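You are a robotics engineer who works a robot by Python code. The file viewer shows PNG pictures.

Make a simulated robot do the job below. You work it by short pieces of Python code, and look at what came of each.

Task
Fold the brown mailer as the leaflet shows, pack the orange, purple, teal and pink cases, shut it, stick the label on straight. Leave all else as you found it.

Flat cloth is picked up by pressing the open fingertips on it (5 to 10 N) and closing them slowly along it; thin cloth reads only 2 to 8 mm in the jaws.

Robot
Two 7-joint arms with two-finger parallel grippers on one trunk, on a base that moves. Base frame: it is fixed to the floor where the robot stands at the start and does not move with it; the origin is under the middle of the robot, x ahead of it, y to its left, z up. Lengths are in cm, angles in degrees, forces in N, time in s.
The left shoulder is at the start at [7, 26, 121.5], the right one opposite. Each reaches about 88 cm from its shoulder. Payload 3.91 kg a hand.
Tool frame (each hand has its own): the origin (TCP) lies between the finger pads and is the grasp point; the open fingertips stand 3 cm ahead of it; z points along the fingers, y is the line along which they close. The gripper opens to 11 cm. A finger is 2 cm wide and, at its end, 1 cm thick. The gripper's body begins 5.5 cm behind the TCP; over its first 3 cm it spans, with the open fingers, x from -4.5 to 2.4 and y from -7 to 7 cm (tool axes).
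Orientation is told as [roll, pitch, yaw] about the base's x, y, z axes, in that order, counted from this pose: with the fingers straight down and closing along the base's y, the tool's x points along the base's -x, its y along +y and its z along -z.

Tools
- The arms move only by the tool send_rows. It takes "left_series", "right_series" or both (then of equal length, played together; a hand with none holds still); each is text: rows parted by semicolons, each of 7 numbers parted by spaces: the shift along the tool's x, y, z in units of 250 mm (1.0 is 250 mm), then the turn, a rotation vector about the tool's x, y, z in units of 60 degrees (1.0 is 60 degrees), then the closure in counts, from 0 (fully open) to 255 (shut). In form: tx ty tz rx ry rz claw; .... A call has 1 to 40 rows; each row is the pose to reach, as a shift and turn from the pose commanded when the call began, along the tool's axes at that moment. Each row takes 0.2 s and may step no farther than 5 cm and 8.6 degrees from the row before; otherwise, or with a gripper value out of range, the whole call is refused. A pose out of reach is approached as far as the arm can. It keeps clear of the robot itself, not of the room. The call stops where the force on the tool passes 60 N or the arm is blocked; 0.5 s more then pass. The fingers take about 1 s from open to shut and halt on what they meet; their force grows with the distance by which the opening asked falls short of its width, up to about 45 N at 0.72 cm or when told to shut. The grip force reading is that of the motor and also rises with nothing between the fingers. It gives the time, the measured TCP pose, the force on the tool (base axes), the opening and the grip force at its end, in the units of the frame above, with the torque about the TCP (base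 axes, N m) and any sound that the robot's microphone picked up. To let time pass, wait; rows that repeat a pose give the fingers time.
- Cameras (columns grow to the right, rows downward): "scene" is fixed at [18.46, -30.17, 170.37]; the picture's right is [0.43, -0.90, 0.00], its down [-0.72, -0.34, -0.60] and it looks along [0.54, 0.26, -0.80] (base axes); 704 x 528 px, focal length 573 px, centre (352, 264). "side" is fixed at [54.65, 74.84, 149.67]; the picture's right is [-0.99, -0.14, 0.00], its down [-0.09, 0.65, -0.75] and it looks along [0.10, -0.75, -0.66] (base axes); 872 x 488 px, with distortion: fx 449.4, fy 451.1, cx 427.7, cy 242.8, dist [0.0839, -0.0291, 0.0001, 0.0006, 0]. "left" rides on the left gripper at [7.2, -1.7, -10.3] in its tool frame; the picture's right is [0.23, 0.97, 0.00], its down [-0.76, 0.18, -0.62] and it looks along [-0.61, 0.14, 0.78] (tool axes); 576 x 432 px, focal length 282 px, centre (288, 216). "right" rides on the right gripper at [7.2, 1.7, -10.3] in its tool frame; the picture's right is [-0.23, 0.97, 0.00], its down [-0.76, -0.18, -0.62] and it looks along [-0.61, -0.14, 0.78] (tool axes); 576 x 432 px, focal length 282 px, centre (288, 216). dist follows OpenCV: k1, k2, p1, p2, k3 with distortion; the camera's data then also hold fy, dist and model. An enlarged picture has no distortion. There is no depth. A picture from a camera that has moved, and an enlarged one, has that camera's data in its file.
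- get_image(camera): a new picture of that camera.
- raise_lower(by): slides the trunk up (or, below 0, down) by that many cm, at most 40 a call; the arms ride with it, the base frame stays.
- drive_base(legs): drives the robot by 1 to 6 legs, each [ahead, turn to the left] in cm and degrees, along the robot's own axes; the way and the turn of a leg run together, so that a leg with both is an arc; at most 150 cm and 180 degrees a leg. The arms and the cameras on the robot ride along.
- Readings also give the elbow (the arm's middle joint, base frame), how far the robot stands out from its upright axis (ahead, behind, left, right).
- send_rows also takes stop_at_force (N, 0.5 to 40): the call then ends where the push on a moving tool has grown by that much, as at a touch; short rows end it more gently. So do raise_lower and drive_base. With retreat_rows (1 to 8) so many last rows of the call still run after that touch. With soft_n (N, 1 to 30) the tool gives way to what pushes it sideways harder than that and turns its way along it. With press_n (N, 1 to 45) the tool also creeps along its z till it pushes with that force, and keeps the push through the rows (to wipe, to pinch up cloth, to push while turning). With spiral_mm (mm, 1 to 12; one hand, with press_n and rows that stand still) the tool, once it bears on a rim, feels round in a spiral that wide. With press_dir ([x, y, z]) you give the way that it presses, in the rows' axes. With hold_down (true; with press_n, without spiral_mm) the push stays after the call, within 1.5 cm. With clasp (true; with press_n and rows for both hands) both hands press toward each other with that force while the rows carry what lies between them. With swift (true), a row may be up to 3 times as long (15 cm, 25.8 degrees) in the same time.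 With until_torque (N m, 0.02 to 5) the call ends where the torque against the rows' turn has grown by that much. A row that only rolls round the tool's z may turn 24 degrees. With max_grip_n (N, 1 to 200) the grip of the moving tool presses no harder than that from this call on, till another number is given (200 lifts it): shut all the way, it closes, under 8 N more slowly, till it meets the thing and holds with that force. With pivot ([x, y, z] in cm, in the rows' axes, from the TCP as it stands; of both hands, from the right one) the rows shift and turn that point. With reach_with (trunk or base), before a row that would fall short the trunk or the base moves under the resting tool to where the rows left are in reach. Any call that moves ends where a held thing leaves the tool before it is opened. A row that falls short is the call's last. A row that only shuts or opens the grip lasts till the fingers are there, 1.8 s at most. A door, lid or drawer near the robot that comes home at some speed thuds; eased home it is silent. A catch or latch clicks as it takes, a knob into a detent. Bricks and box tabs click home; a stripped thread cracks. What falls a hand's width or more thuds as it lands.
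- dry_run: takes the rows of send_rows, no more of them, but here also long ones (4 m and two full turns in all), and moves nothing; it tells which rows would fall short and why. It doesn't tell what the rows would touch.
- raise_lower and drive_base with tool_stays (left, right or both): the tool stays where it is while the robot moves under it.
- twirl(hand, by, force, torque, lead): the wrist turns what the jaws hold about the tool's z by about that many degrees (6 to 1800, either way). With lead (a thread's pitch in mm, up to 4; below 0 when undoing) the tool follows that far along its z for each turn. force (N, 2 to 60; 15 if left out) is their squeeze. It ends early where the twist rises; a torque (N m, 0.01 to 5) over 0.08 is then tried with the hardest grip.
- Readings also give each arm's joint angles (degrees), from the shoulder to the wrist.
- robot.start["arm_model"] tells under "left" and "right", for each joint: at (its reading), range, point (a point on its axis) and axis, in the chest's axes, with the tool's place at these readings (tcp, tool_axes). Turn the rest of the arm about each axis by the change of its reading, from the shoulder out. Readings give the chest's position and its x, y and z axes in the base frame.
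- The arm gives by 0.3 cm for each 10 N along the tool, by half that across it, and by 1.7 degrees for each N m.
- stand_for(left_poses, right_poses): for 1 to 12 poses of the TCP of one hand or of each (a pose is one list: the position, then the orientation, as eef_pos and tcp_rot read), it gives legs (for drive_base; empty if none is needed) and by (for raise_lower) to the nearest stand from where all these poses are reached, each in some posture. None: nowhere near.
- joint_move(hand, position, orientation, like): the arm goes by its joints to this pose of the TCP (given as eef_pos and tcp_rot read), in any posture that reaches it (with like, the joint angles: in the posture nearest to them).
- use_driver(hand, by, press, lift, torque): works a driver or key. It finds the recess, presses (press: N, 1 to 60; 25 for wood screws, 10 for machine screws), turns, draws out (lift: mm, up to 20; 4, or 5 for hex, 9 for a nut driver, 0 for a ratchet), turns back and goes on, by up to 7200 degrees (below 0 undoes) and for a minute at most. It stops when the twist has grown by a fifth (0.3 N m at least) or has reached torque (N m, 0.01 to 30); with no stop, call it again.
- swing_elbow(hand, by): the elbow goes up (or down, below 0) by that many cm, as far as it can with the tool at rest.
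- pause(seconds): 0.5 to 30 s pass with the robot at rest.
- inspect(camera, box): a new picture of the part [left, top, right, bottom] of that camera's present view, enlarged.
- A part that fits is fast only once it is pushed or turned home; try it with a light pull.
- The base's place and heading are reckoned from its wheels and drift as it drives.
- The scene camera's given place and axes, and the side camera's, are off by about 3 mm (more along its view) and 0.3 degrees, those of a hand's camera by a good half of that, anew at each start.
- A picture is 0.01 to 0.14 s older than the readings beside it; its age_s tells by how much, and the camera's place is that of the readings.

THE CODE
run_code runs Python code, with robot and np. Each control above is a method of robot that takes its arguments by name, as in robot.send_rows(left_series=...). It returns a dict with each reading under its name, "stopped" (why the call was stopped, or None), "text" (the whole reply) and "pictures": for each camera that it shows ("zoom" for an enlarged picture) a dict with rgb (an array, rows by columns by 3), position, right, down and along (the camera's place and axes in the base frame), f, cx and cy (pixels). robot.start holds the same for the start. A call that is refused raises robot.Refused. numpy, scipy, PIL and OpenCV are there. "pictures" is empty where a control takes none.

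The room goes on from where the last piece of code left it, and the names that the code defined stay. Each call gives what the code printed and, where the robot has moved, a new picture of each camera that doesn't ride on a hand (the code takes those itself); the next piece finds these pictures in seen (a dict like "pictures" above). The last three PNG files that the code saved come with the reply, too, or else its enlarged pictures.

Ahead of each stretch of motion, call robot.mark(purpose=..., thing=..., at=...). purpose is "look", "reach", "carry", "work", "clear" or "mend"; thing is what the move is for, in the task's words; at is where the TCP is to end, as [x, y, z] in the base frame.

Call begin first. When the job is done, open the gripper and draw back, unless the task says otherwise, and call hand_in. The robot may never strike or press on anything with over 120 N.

Request:
begin()

```text
The code runs in /workdir/runs/start0.
t: 0.0
left_eef_pos: [54.27, 35.65, 97.09]
left_tcp_rot: [0.1, 0.0, 0.0]
left_ft_force: [-0.2, 0.1, -1.1]
left_torque: [0.02, 0.01, -0.01]
left_gripper_width: 11.01
left_gripper_force: 0.0
left_joint angles: [100.3, 44.2, -103.1, 93.8, -83.6, 7.0, 139.1]
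left_elbow: [35.82, 50.02, 125.76]
right_eef_pos: [30.99, -6.66, 100.86]
right_tcp_rot: [0.0, 0.0, -0.1]
right_ft_force: [-0.5, 0.5, -0.5]
right_torque: [0.0, 0.02, 0.0]
right_gripper_width: 11.02
right_gripper_force: 0.1
right_joint angles: [101.7, 5.0, -86.7, 140.2, -83.6, 10.7, -133.8]
right_elbow: [44.1, -26.18, 129.4]
trunk travel left (down, up): [-72.5, 21.5]
robot x, y, heading: [-0.36, 0.15, -0.2]
stands out: [59.7, 28.4, 57.9, 33.4]
chest position: [-0.02, -0.03, 121.5]
chest axes: [[1.0, 0.0, -0.0002], [0.0, 1.0, -0.0001], [0.0002, 0.0001, 1.0]]
at 0 s; pictures: scene, side
```

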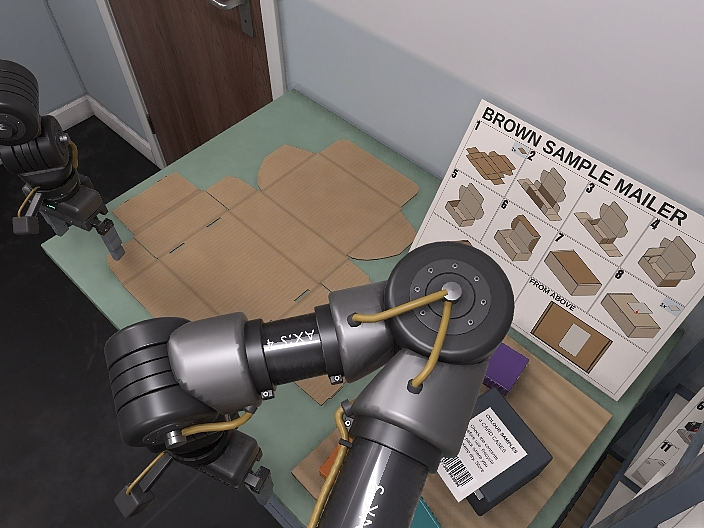

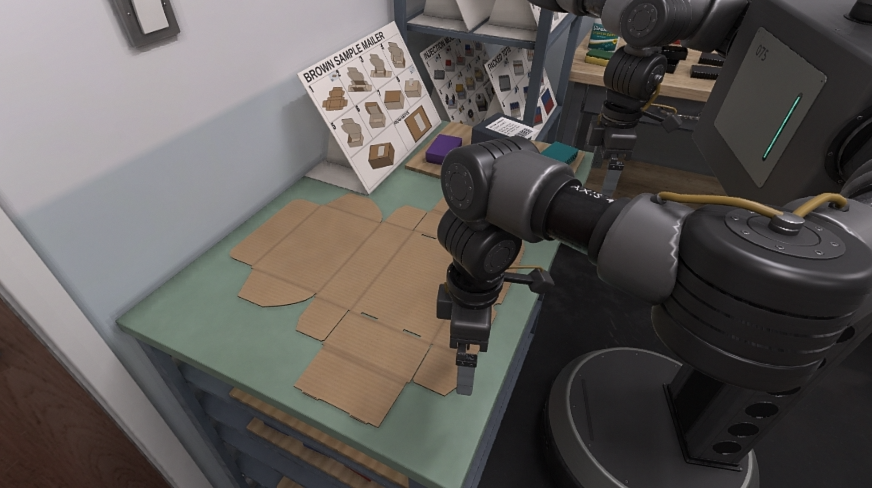

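```python
import os, json
from PIL import Image
print(robot.start.keys())
print(robot.start["arm_model"])
def save(p,name):
    Image.fromarray(np.asarray(p['rgb']).astype(np.uint8)).save(name)
r=robot.inspect(camera="scene",box=[420,90,704,410]); print(r['text']); print({k:v for k,v in r['pictures']['zoom'].items() if k!='rgb'}); save(r['pictures']['zoom'],'a.png')
r=robot.inspect(camera="scene",box=[455,120,585,230]); save(r['pictures']['zoom'],'b.png')
r=robot.inspect(camera="scene",box=[570,170,704,300]); save(r['pictures']['zoom'],'c.png')
```

```text
dict_keys(['stopped', 'text', 't', 'left_eef_pos', 'left_tcp_rot', 'left_ft_force', 'left_torque', 'left_gripper_width', 'left_gripper_force', 'left_joint angles', 'left_elbow', 'right_eef_pos', 'right_tcp_rot', 'right_ft_force', 'right_torque', 'right_gripper_width', 'right_gripper_force', 'right_joint angles', 'right_elbow', 'trunk travel left (down, up)', 'robot x, y, heading', 'stands out', 'chest position', 'chest axes', 'pictures', 'arm_model'])
{'left': {'at': [100.31, 44.21, -103.14, 93.81, -83.6, 6.96, 139.14], 'range': [[-66.0, 170.0], [-23.0, 147.0], [-147.0, 147.0], [2.0, 144.0], [-84.0, 84.0], [-115.0, 115.0], [-172.0, 172.0]], 'point': [[6.98, 18.76, 0.01], [6.98, 26.0, 0.01], [14.98, 33.91, 1.47], [35.86, 50.22, 4.56], [53.51, 34.99, 2.37], [54.23, 35.61, -5.33], [54.23, 35.61, -10.83]], 'axis': [[0.0, -1.0, -0.0001], [-0.1791, -0.0001, 0.9838], [-0.7052, -0.6973, -0.1285], [0.0184, 0.1632, -0.9864], [-0.7507, -0.6494, -0.1214], [-0.6542, 0.7563, -0.0001], [-0.0002, -0.0001, 1.0]], 'slides': [False, False, False, False, False, False, False], 'tcp': [54.23, 35.61, -24.33], 'tool_axes': [[-1.0, -0.0001, -0.0002], [-0.0001, 1.0, 0.0001], [0.0002, 0.0001, -1.0]]}, 'right': {'at': [101.73, 4.95, -86.72, 140.21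, -83.65, 10.72, -133.81], 'range': [[-66.0, 170.0], [-23.0, 147.0], [-147.0, 147.0], [2.0, 144.0], [-84.0, 84.0], [-115.0, 115.0], [-172.0, 172.0]], 'point': [[6.98, -18.8, 0.01], [6.98, -26.03, 0.0], [18.05, -27.01, 2.3], [44.11, -26.22, 7.9], [29.91, -7.7, 5.96], [30.91, -6.66, -1.66], [30.91, -6.66, -7.16]], 'axis': [[0.0, -1.0, -0.0001], [0.2034, 0.0001, -0.9791], [0.9754, -0.0863, 0.2026], [-0.2079, -0.0572, 0.9765], [0.6802, 0.709, 0.1863], [-0.7216, 0.6923, 0.0002], [0.0001, 0.0003, -1.0]], 'slides': [False, False, False, False, False, False, False], 'tcp': [30.91, -6.65, -20.66], 'tool_axes': [[-1.0, 0.0, -0.0001], [0.0, 1.0, 0.0003], [0.0001, 0.0003, -1.0]]}}
1.65 times; it has an f, cx and cy of its own
{'position': array([ 18.46, -30.17, 170.37]), 'right': array([ 0.4288, -0.9034,  0.    ]), 'down': array([-0.7234, -0.3433, -0.599 ]), 'along': array([ 0.5412,  0.2569, -0.8007]), 'f': 945.7, 'cx': 123.2, 'cy': 287.1, 'age_s': 0.04}
at 0 s; pictures: a.png, b.png, c.png
```

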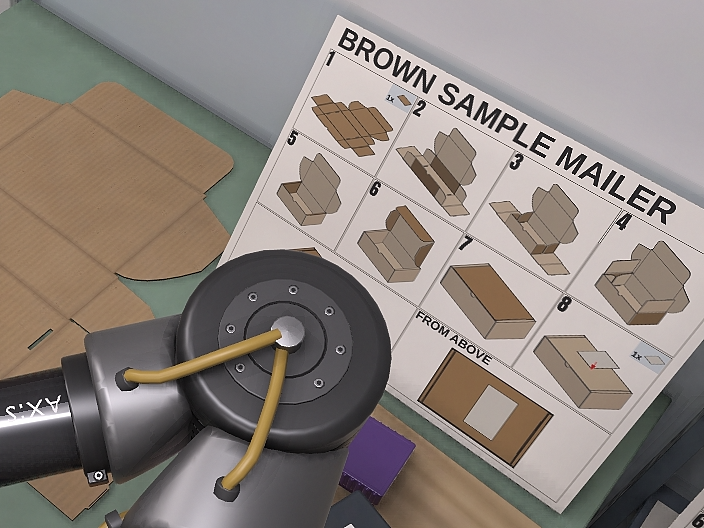

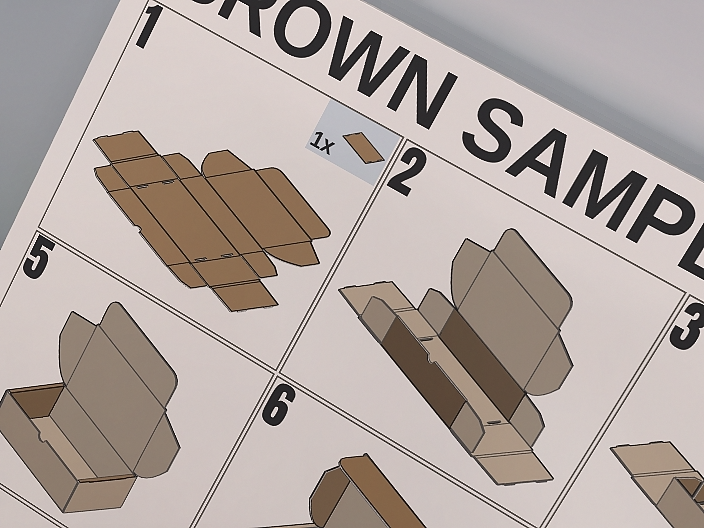

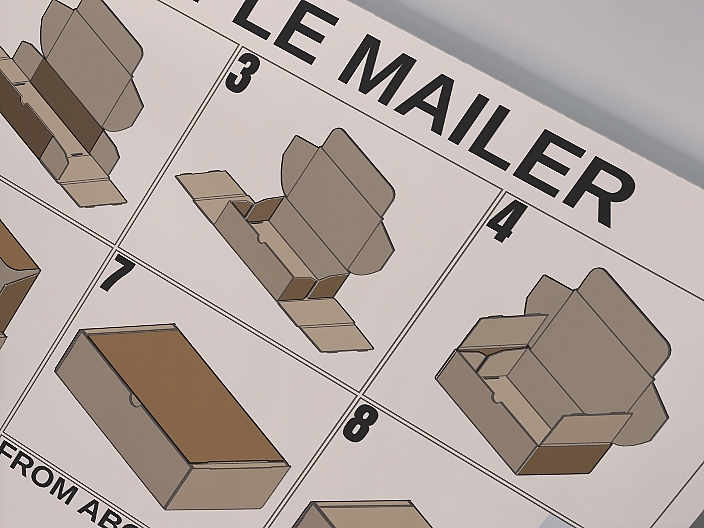

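```python
r=robot.inspect(camera="scene",box=[485,200,605,300]); save(r['pictures']['zoom'],'a.png')
r=robot.inspect(camera="scene",box=[580,265,700,365]); save(r['pictures']['zoom'],'b.png')
r=robot.inspect(camera="scene",box=[505,270,645,390]); save(r['pictures']['zoom'],'c.png')
```

```text
at 0 s; pictures: a.png, b.png, c.png
```

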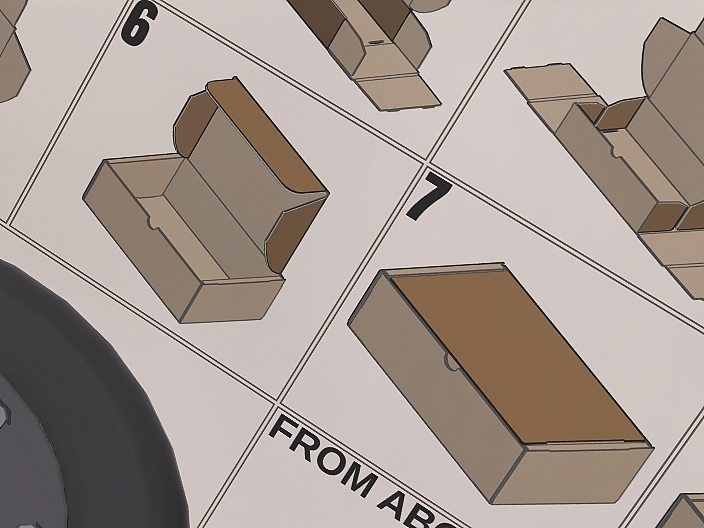

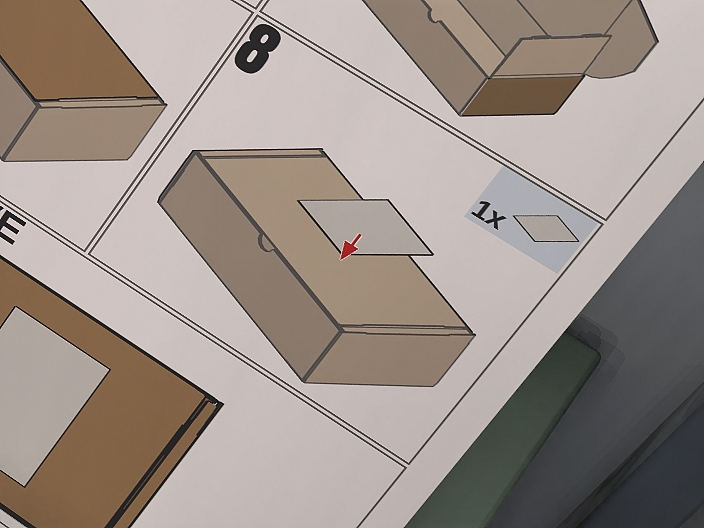

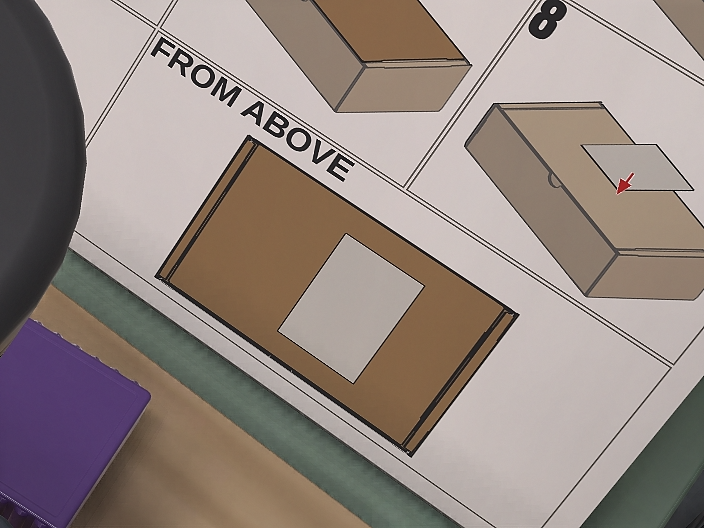

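```python
r=robot.inspect(camera="side",box=[290,20,460,200]); save(r['pictures']['zoom'],'a.png')
r=robot.inspect(camera="side",box=[400,90,610,200]); save(r['pictures']['zoom'],'b.png')
r=robot.inspect(camera="scene",box=[400,320,640,528]); save(r['pictures']['zoom'],'c.png')
```

```text
at 0 s; pictures: a.png, b.png, c.png
```

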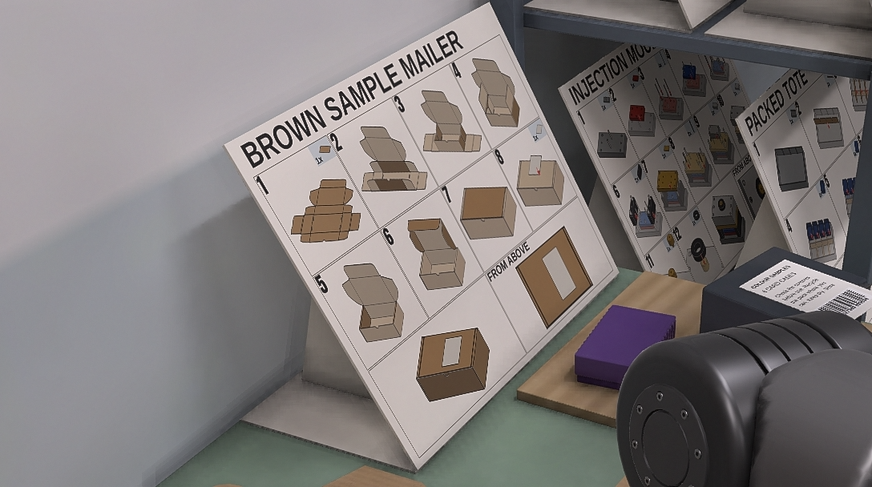

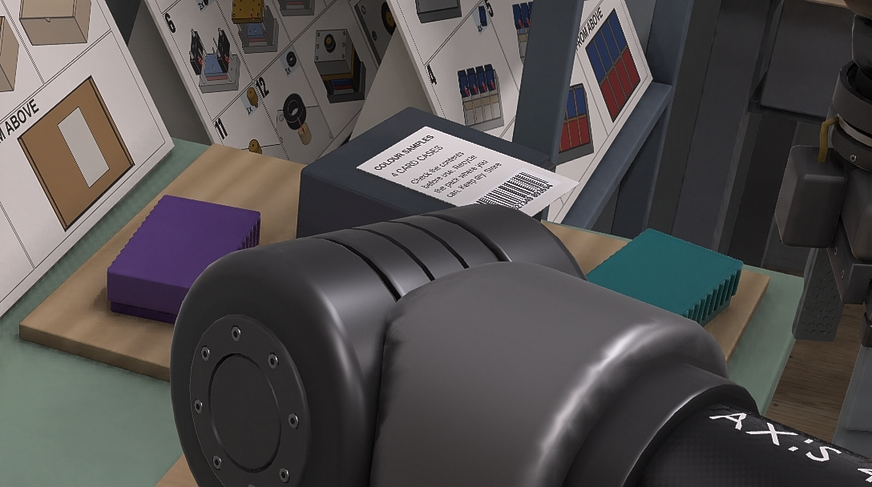

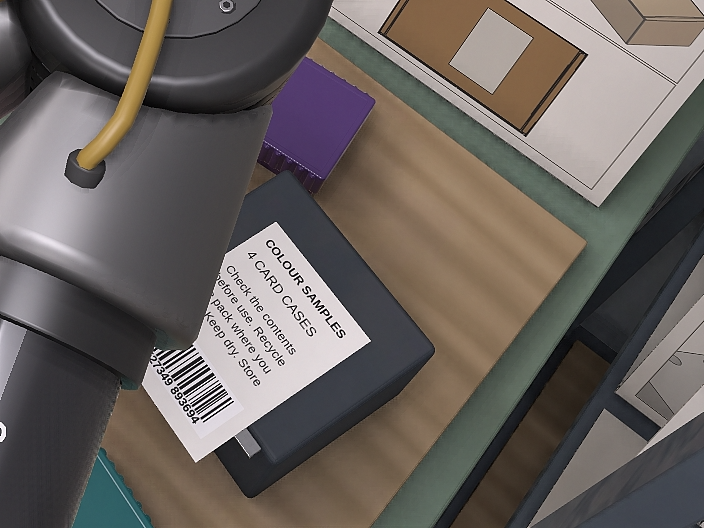

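```python
r=robot.inspect(camera="scene",box=[90,120,430,375]); save(r['pictures']['zoom'],'a.png')
r=robot.get_image(camera="left"); save(r['pictures']['left'],'b.png'); L0=r['pictures']['left']
r=robot.get_image(camera="right"); save(r['pictures']['right'],'c.png'); R0=r['pictures']['right']
for k,p in robot.start['pictures'].items(): print(k,{a:b for a,b in p.items() if a!='rgb'})
print({a:b for a,b in L0.items() if a!='rgb'})
```

```text
scene {'position': array([ 18.46, -30.17, 170.37]), 'right': array([ 0.4288, -0.9034,  0.    ]), 'down': array([-0.7234, -0.3433, -0.599 ]), 'along': array([ 0.5412,  0.2569, -0.8007]), 'f': 573.1, 'cx': 352.0, 'cy': 264.0, 'age_s': 0.04}
right {'position': array([ 23.78,  -4.96, 111.18]), 'right': array([0.2269, 0.974 , 0.0014]), 'down': array([ 0.7611, -0.1782,  0.6237]), 'along': array([ 0.6076, -0.1404, -0.7817]), 'f': 281.8, 'cx': 288.0, 'cy': 216.0, 'age_s': 0.05}
left {'position': array([ 47.02,  33.98, 107.44]), 'right': array([-2.289e-01,  9.734e-01, -9.000e-04]), 'down': array([0.7624, 0.1798, 0.6216]), 'along': array([ 0.6053,  0.1416, -0.7833]), 'f': 281.8, 'cx': 288.0, 'cy': 216.0, 'age_s': 0.034}
side {'position': array([ 54.65,  74.84, 149.67]), 'right': array([-0.9903, -0.1389,  0.    ]), 'down': array([-0.0915,  0.652 , -0.7527]), 'along': array([ 0.1046, -0.7454, -0.6584]), 'f': 449.4, 'cx': 427.7, 'cy': 242.8, 'fy': 451.1, 'dist': array([ 0.0839, -0.0291,  0.0001,  0.0006,  0.    ]), 'model': 'radial', 'age_s': 0.023}
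{'position': array([ 47.02,  33.98, 107.44]), 'right': array([-2.289e-01,  9.734e-01, -9.000e-04]), 'down': array([0.7624, 0.1798, 0.6216]), 'along': array([ 0.6053,  0.1416, -0.7833]), 'f': 281.8, 'cx': 288.0, 'cy': 216.0, 'age_s': 0.034}
at 0 s; pictures: a.png, b.png, c.png
```

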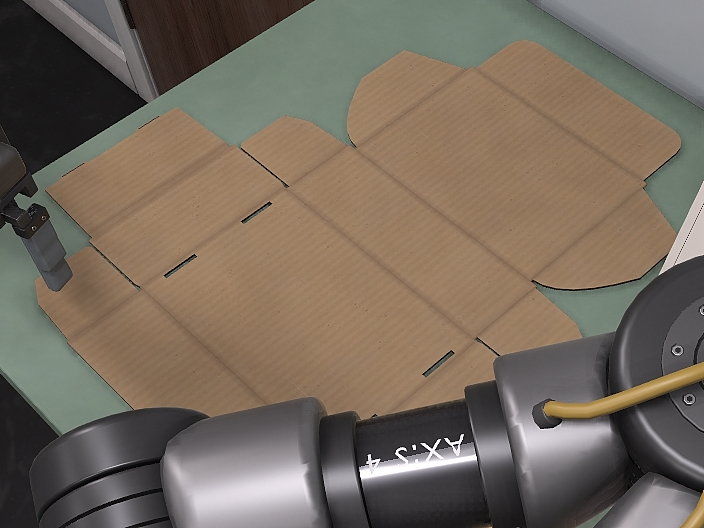

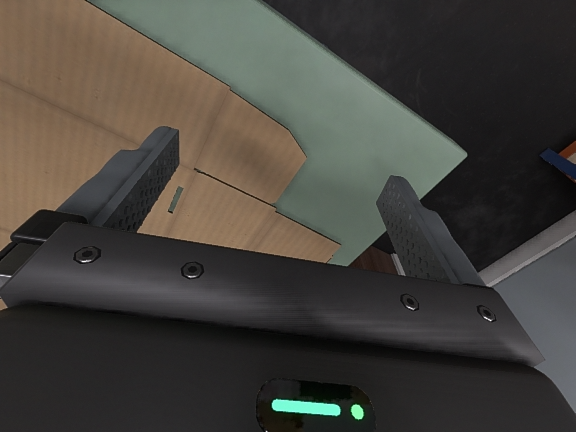

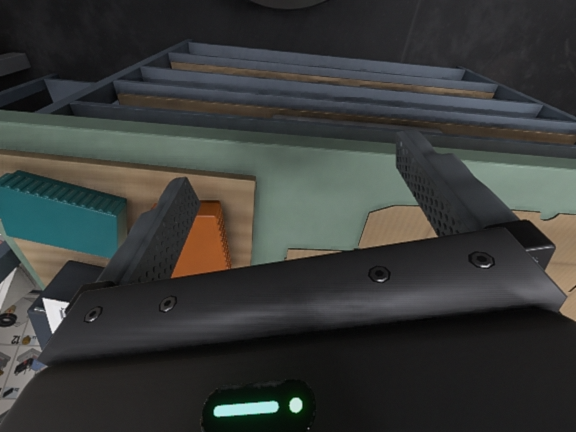

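```python
import cv2
from scipy.spatial.transform import Rotation as Rot
def ray(p,u,v):
    if 'dist' in p and p.get('dist') is not None:
        K=np.array([[p['f'],0,p['cx']],[0,p.get('fy',p['f']),p['cy']],[0,0,1.]])
        x,y=cv2.undistortPoints(np.array([[[u,v]]],float),K,np.array(p['dist']))[0,0]
    else:
        x=(u-p['cx'])/p['f']; y=(v-p['cy'])/p.get('fy',p['f'])
    d=np.array(p['along'])+x*np.array(p['right'])+y*np.array(p['down'])
    return np.array(p['position'],float),d/np.linalg.norm(d)
def onz(p,u,v,z):
    o,d=ray(p,u,v); return o+d*(z-o[2])/d[2]
def proj(p,P):
    P=np.atleast_2d(np.array(P,float))-p['position']
    z=P@p['along']; x=P@p['right']/z; y=P@p['down']/z
    if 'dist' in p and p.get('dist') is not None:
        k1,k2,p1,p2,k3=p['dist']; r2=x*x+y*y; f=1+k1*r2+k2*r2**2+k3*r2**3
        x,y=x*f+2*p1*x*y+p2*(r2+2*x*x), y*f+p1*(r2+2*y*y)+2*p2*x*y
    return np.stack([p['cx']+p['f']*x,p['cy']+p.get('fy',p['f'])*y],-1)
def tri(*obs):
    A=np.zeros((3,3));b=np.zeros(3);rs=[]
    for p,u,v in obs:
        o,d=ray(p,u,v);M=np.eye(3)-np.outer(d,d);A+=M;b+=M@o;rs.append((o,M))
    X=np.linalg.solve(A,b)
    return X.round(2),[round(float(np.linalg.norm(M@(X-o))),2) for o,M in rs]
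def zoom(cam,box,name=None):
    p=robot.inspect(camera=cam,box=box)['pictures']['zoom']
    if name: save(p,name)
    return p
Z1=zoom('scene',[90,120,430,375])
Z2=zoom('side',[210,180,550,440],'a.png')
print({k:v for k,v in Z2.items() if k!='rgb'})
Z3=zoom('side',[270,290,480,435],'b.png')
Z4=zoom('scene',[95,160,275,295],'c.png')
```

```text
{'position': array([ 54.65,  74.84, 149.67]), 'right': array([-0.9903, -0.1389,  0.    ]), 'down': array([-0.0915,  0.652 , -0.7527]), 'along': array([ 0.1046, -0.7454, -0.6584]), 'f': 855.8, 'cx': 524.0, 'cy': 118.7, 'age_s': 0.023}
at 0 s; pictures: a.png, b.png, c.png
```

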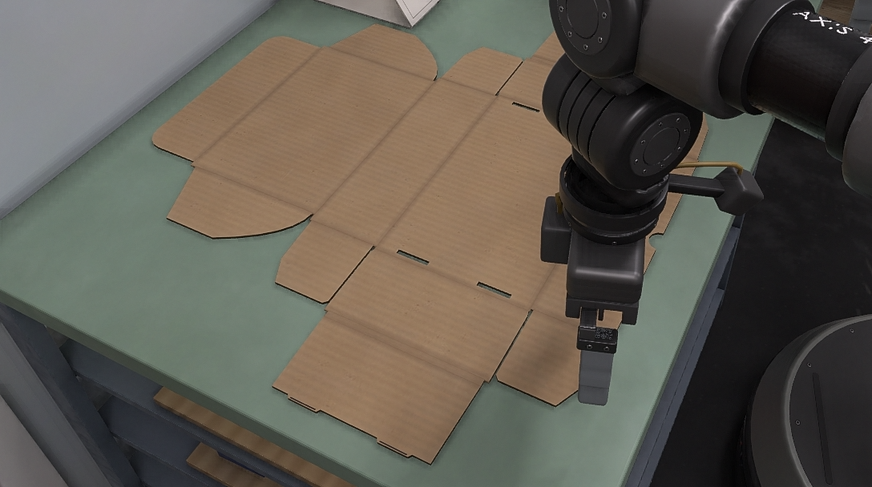

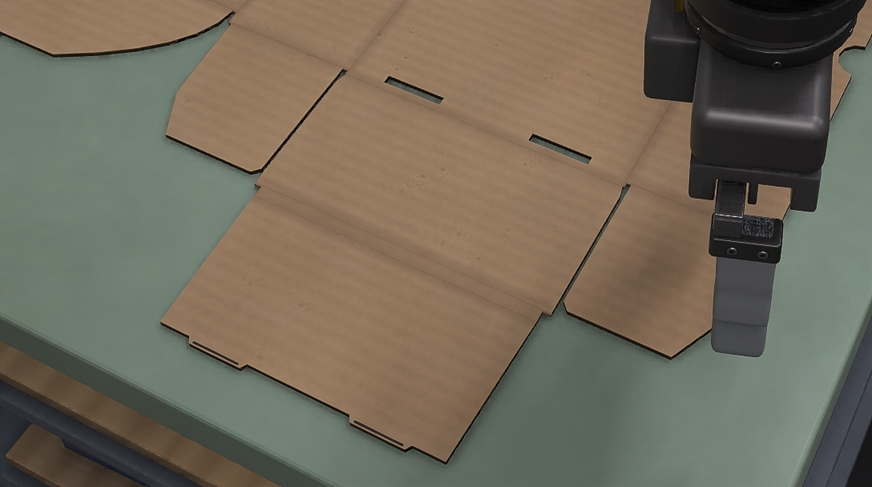

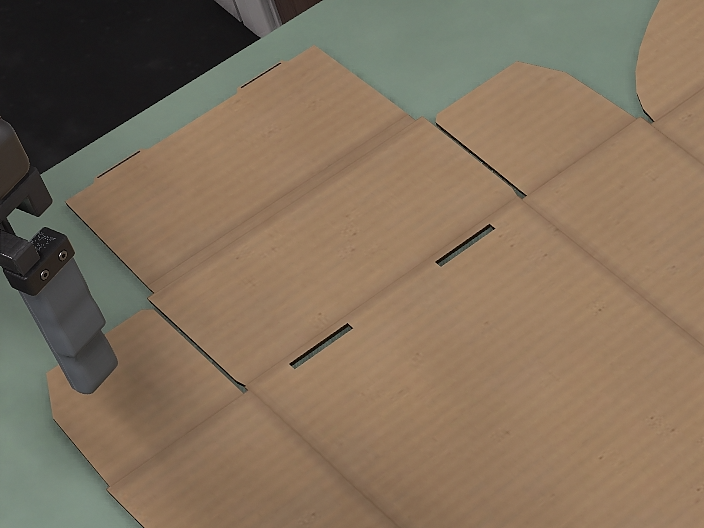

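```python
print(tri((Z4,316,46),(Z3,161,322)))
print(tri((Z4,66,203),(Z3,446,460)))
print(tri((Z4,524,196),(Z3,346,70)))
print(tri((Z4,246,389),(Z3,628,185)))
print(tri((Z4,653,121),(Z3,234,12)))
print(tri((Z1,356,148),(Z2,313,214)))
print(tri((Z1,533,282),(Z2,437,79)))
print(tri((Z1,644,181),(Z2,323,47)))
print(tri((Z1,476,69),(Z2,193,162)))
print(tri((Z1,475,338),(Z2,497,95)))
```

```text
(array([80.55, 39.65, 86.98]), [0.14, 0.14])
(array([66.15, 44.3 , 87.  ]), [0.04, 0.04])
(array([76.23, 23.96, 86.95]), [0.16, 0.16])
(array([60.47, 29.16, 86.88]), [0.12, 0.12])
(array([83.44, 20.78, 86.95]), [0.17, 0.17])
(array([83.42, 20.75, 86.89]), [0.12, 0.12])
(array([75.89, -1.88, 86.97]), [0.17, 0.17])
(array([91.2 , -6.17, 86.98]), [0.21, 0.21])
(array([98.35, 15.36, 86.88]), [0.13, 0.13])
(array([6.840e+01, 2.000e-02, 8.691e+01]), [0.13, 0.13])
at 0 s; pictures: none, as the robot has not moved
```

```python
def rect(p,xr,yr,z,s=10,name=None,grid=5,O=(0,0),ang=0):
    # image: up=+x, left=+y (in a frame at O turned by ang)
    H=int((xr[1]-xr[0])*s);W=int((yr[1]-yr[0])*s)
    X,Y=np.meshgrid(xr[1]-(np.arange(H)+.5)/s, yr[1]-(np.arange(W)+.5)/s,indexing='ij')
    c,sn=np.cos(np.radians(ang)),np.sin(np.radians(ang))
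    P=np.stack([O[0]+c*X-sn*Y,O[1]+sn*X+c*Y,np.full_like(X,z)],-1).reshape(-1,3)
    uv=proj(p,P).reshape(H,W,2).astype(np.float32)
    im=cv2.remap(np.asarray(p['rgb']).astype(np.uint8),uv[...,0],uv[...,1],cv2.INTER_CUBIC)
    if grid:
        ov=im.copy()
        for x in np.arange(np.ceil(xr[0]/grid)*grid,xr[1],grid):
            v=int((xr[1]-x)*s); cv2.line(ov,(0,v),(W,v),(0,255,255),1)
        for y in np.arange(np.ceil(yr[0]/grid)*grid,yr[1],grid):
            u=int((yr[1]-y)*s); cv2.line(ov,(u,0),(u,H),(0,255,255),1)
        im=cv2.addWeighted(ov,0.25,im,0.75,0)
        for x in np.arange(np.ceil(xr[0]/grid)*grid,xr[1],grid):
            cv2.putText(im,'%g'%x,(2,int((xr[1]-x)*s)-2),0,0.4,(255,255,0),1)
        for y in np.arange(np.ceil(yr[0]/grid)*grid,yr[1],grid):
            cv2.putText(im,'%g'%y,(int((yr[1]-y)*s)+2,12),0,0.4,(255,255,0),1)
    if name: Image.fromarray(im).save(name)
    return im
S=robot.get_image(camera='scene')['pictures']['scene']; D=robot.get_image(camera='side')['pictures']['side']
rect(S,(30,115),(-55,60),86.95,9,'a.png');rect(D,(30,115),(-55,60),86.95,9,'b.png');
a=tri((Z4,246,389),(Z3,628,185))[0]; b=tri((Z4,524,196),(Z3,346,70))[0]
print(np.degrees(np.arctan2(*(b-a)[[1,0]])))
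```

```text
-18.260267109533416
at 0 s; pictures: a.png, b.png
```

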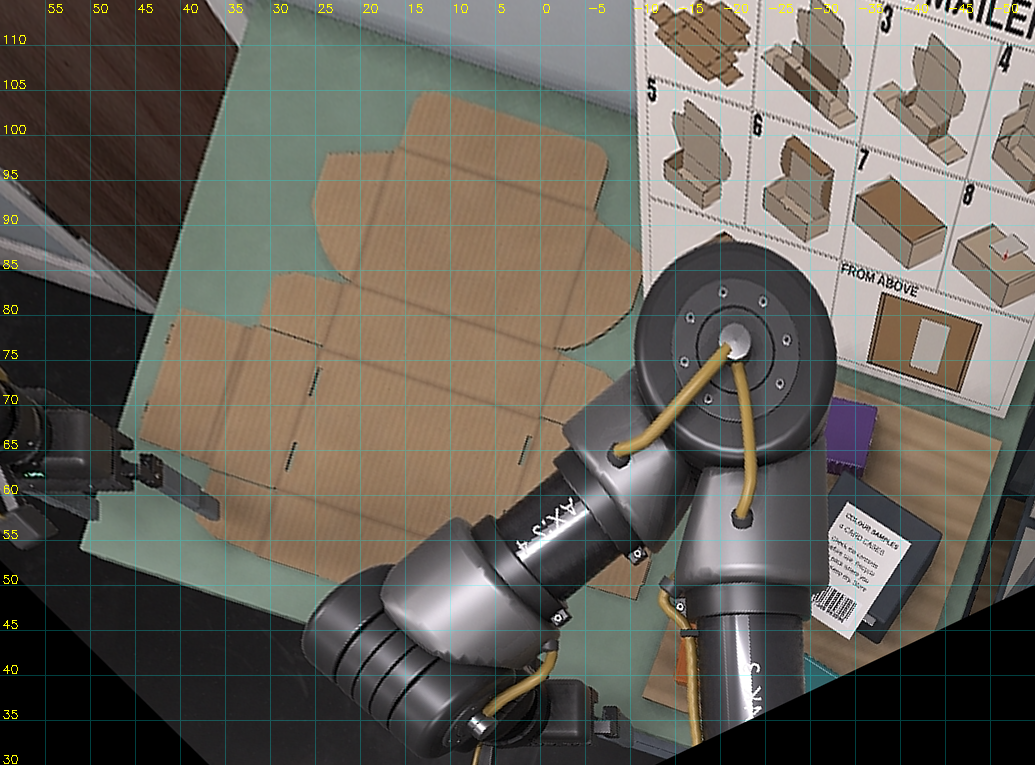

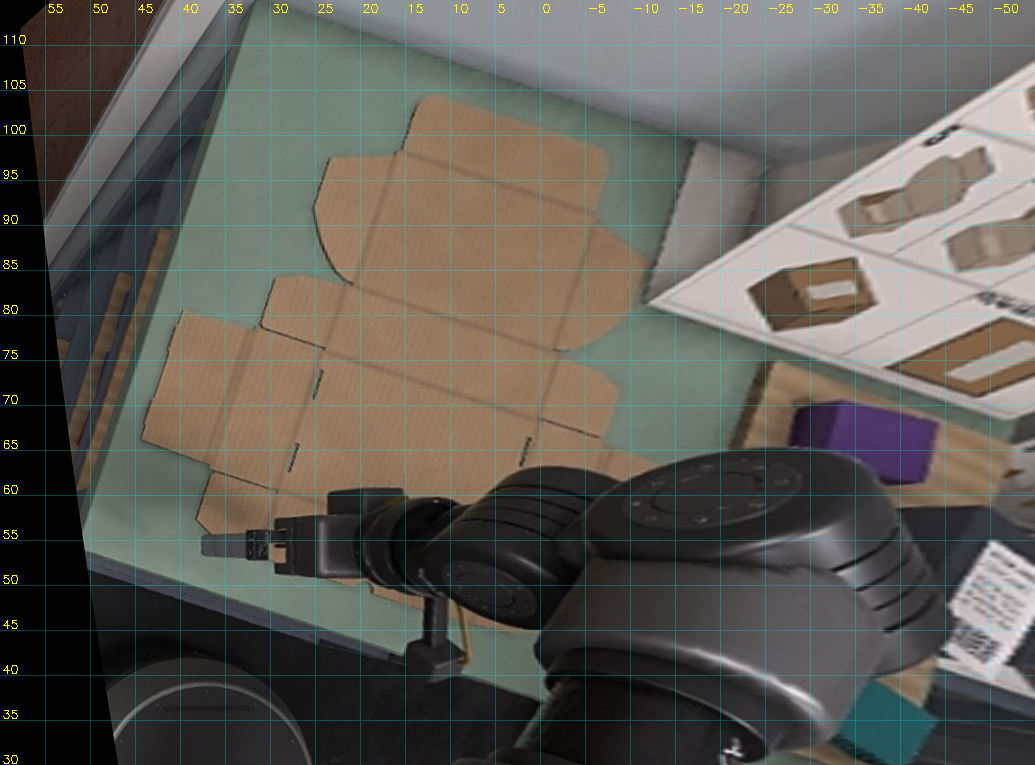

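```python
O0=np.array([64.43,14.59]);A0=-18.2
rect(Z2,(-20,42),(-22,32),86.95,18,'a.png',grid=2,O=O0,ang=A0);rect(Z1,(-20,42),(-32,32),86.95,16,'b.png',grid=2,O=O0,ang=A0);
rect(Z3,(-18,18),(8,32),86.95,32,'c.png',grid=1,O=O0,ang=A0);
```

```text
at 0 s; pictures: a.png, b.png, c.png
```

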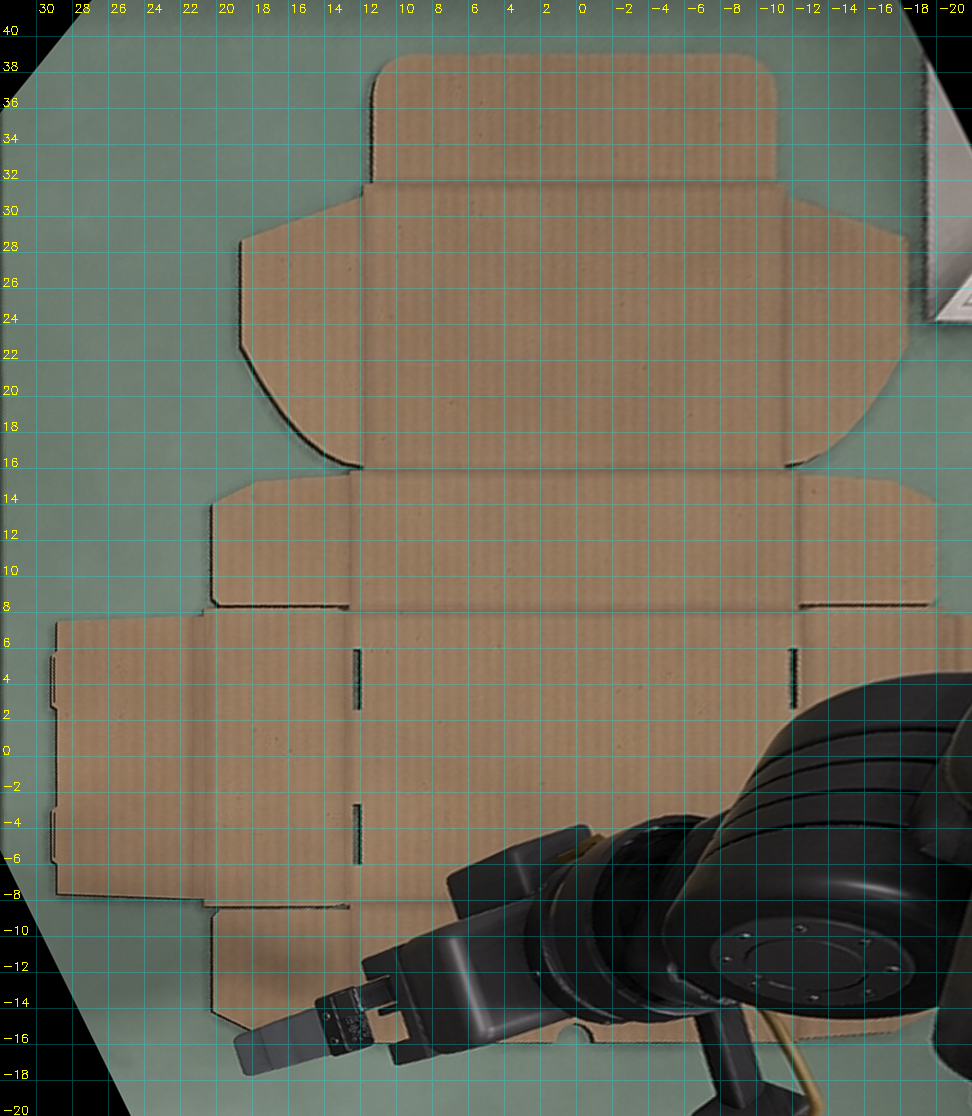

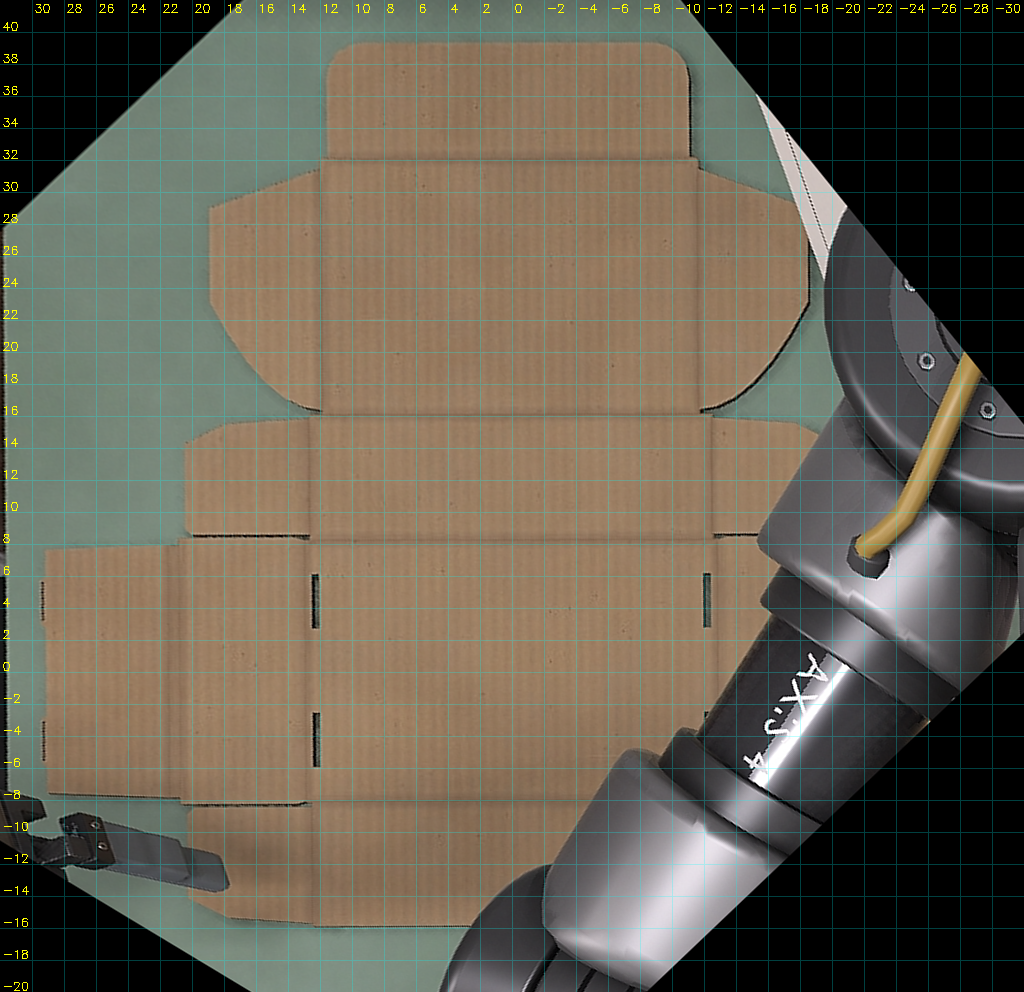

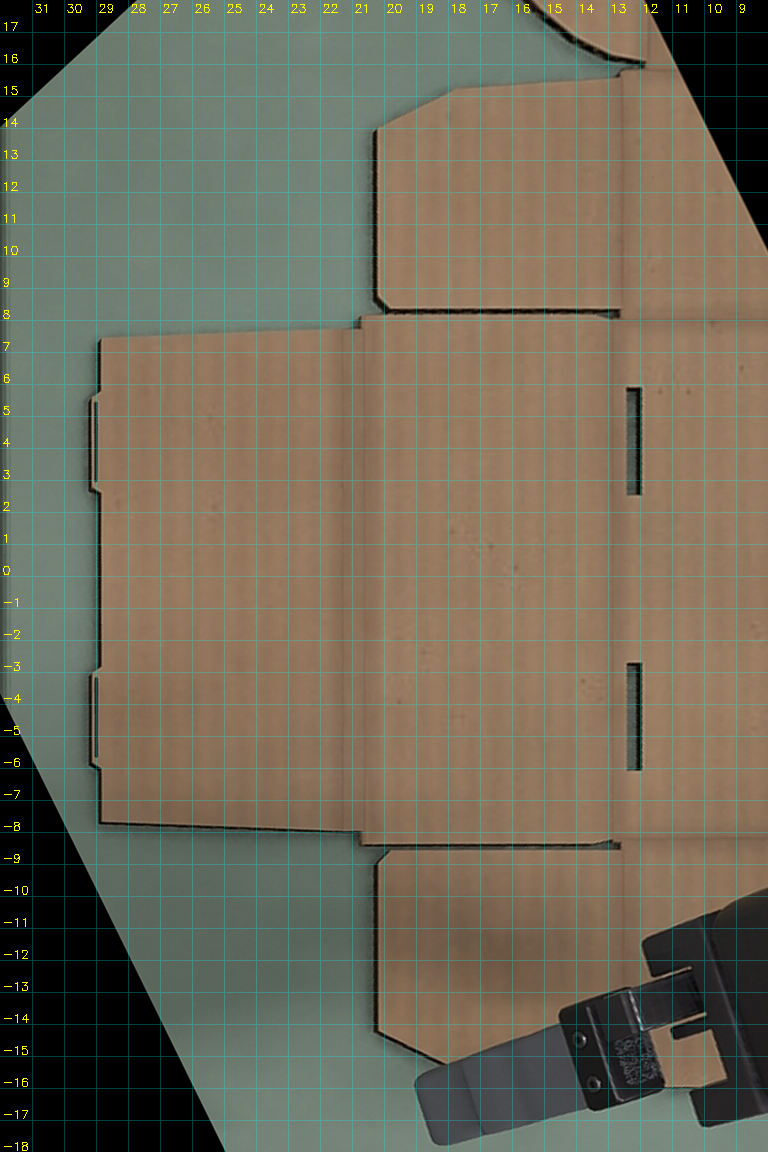

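```python
import time
Za=zoom('scene',[20,170,150,290],'a.png')
Zb=zoom('side',[420,300,530,410],'b.png')
Zc=zoom('left',[100,90,480,300],'c.png')
```

```text
at 0 s; pictures: a.png, b.png, c.png
```

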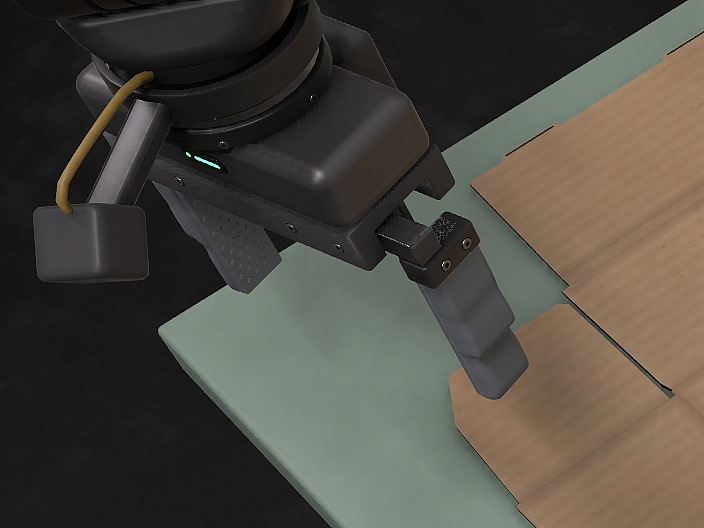

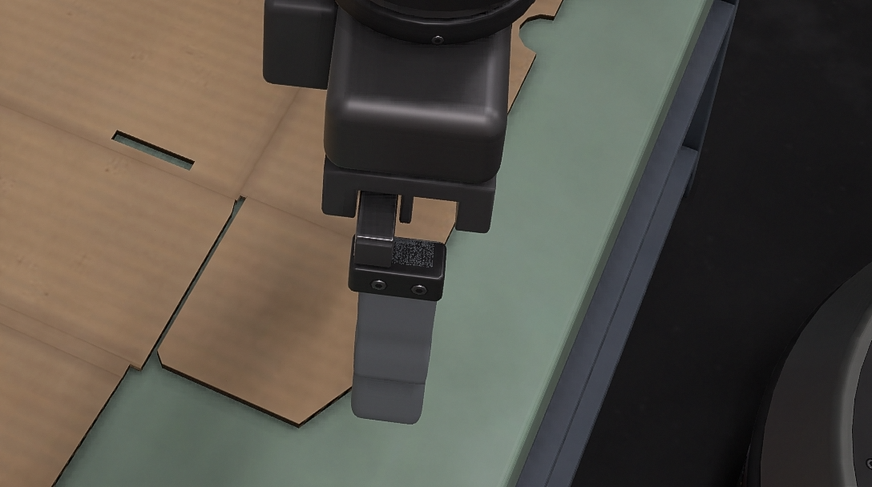

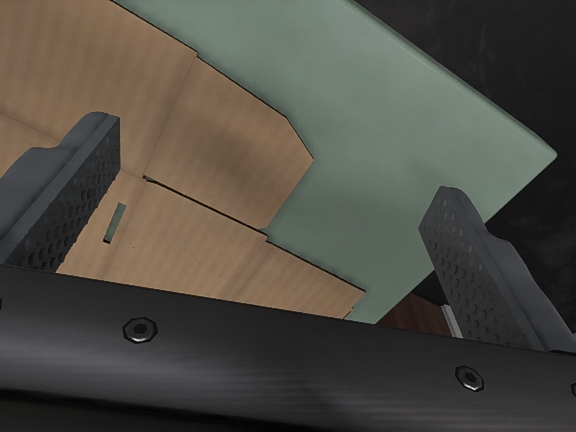

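```python
Zd=zoom('scene',[260,70,360,170],'a.png')
Ze=zoom('side',[100,270,220,360],'b.png')
Zf=zoom('right',[0,100,300,400],'c.png')
```

```text
at 0 s; pictures: a.png, b.png, c.png
```

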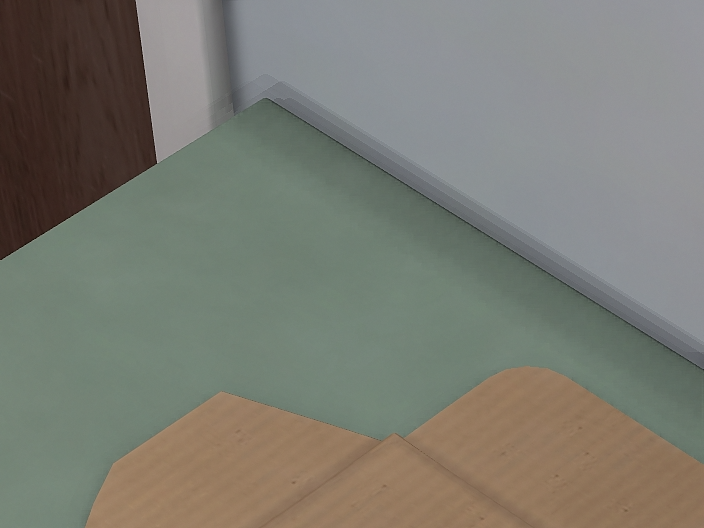

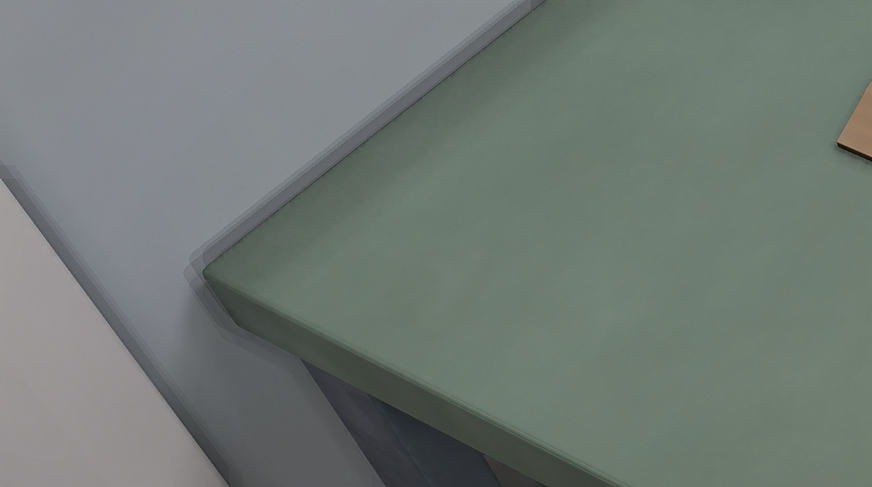

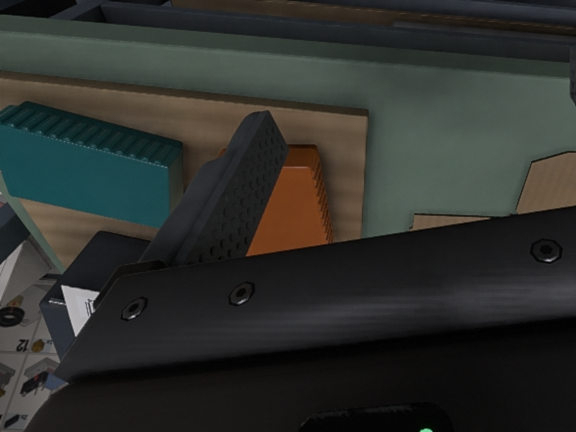

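```python
def toB(P,O=None,A=None):
    O=O0 if O is None else O; A=A0 if A is None else A
    c,s=np.cos(np.radians(A)),np.sin(np.radians(A)); P=np.array(P,float); d=P[...,:2]-O
    out=P.copy(); out[...,0]=c*d[...,0]+s*d[...,1]; out[...,1]=-s*d[...,0]+c*d[...,1]; return out
def frB(P,O=None,A=None):
    O=O0 if O is None else O; A=A0 if A is None else A
    c,s=np.cos(np.radians(A)),np.sin(np.radians(A)); P=np.array(P,float)
    out=P.copy(); out[...,0]=O[0]+c*P[...,0]-s*P[...,1]; out[...,1]=O[1]+s*P[...,0]+c*P[...,1]; return out
t=tri((Zd,266,98),(Ze,204,270)); print(t,toB(t[0]))
t=tri((Za,158,329),(Zc,556,154)); print(t,toB(t[0]))
t=tri((Za,470,185),(Zc,365,291)); print(t,toB(t[0]))
t=tri((Zb,298,423),(Zc,313,159)); print(t,toB(t[0]))
rect(S,(-35,50),(-80,40),86.75,8,'a.png',grid=5,O=O0,ang=A0);rect(D,(-35,50),(-80,40),86.75,8,'b.png',grid=5,O=O0,ang=A0);rect(R0,(-35,20),(-80,10),86.75,10,'c.png',grid=5,O=O0,ang=A0);
AM=robot.start['arm_model']
def fk(hand,q,full=False):
    m=AM[hand]; R=np.eye(3); t=np.zeros(3); pts=[];axs=[]
    for i in range(7):
        p=R@np.array(m['point'][i])+t; ax=R@np.array(m['axis'][i]); ax/=np.linalg.norm(ax)
        pts.append(p);axs.append(ax)
        Ri=Rot.from_rotvec(ax*np.radians(q[i]-m['at'][i])).as_matrix()
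        R=Ri@R; t=Ri@(t-p)+p
    P=R@np.array(m['tcp'])+t; T=R@np.array(m['tool_axes']).T
    return (P,T,np.array(pts),np.array(axs)) if full else (P,T)
for h in ('left','right'):
    P,T,pts,axs=fk(h,[90,0,0,2,0,0,0],True); print(h,P.round(1),pts.round(1),axs.round(2))
```

```text
(array([115.5 ,  31.19,  86.79]), [0.2, 0.2]) [43.33031302 31.72048034 86.79      ]
(array([52.02, 46.33, 91.66]), [0.02, 0.02]) [-21.70266347  26.27603658  91.66      ]
(array([65.96, 44.16, 86.65]), [0.41, 0.41]) [-7.7822863  28.56854599 86.65      ]
(array([57.18, 37.84, 86.22]), [0.12, 0.12]) [-14.14908423  19.82242204  86.22      ]
left [94.9 26.   1.8] [[ 7.  18.8  0. ]
 [ 7.  26.   0. ]
 [18.3 26.   0. ]
 [44.8 26.   3.1]
 [68.1 26.   0.8]
 [75.9 26.   1.1]
 [81.4 26.   1.3]] [[ 0.   -1.   -0.  ]
 [-0.   -0.    1.  ]
 [-1.   -0.   -0.  ]
 [ 0.   -1.   -0.  ]
 [-0.04 -0.    1.  ]
 [ 0.   -1.   -0.  ]
 [-1.   -0.   -0.04]]
right [ 94.9 -26.    1.7] [[  7.  -18.8   0. ]
 [  7.  -26.    0. ]
 [ 18.3 -26.    0. ]
 [ 44.8 -26.    3.1]
 [ 68.1 -26.    0.8]
 [ 75.9 -26.    1.1]
 [ 81.4 -26.    1.3]] [[ 0.   -1.   -0.  ]
 [ 0.    0.   -1.  ]
 [ 1.    0.    0.  ]
 [-0.   -1.   -0.  ]
 [ 0.03  0.   -1.  ]
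 [-0.   -1.   -0.  ]
 [ 1.    0.    0.03]]
at 0 s; pictures: a.png, b.png, c.png
```

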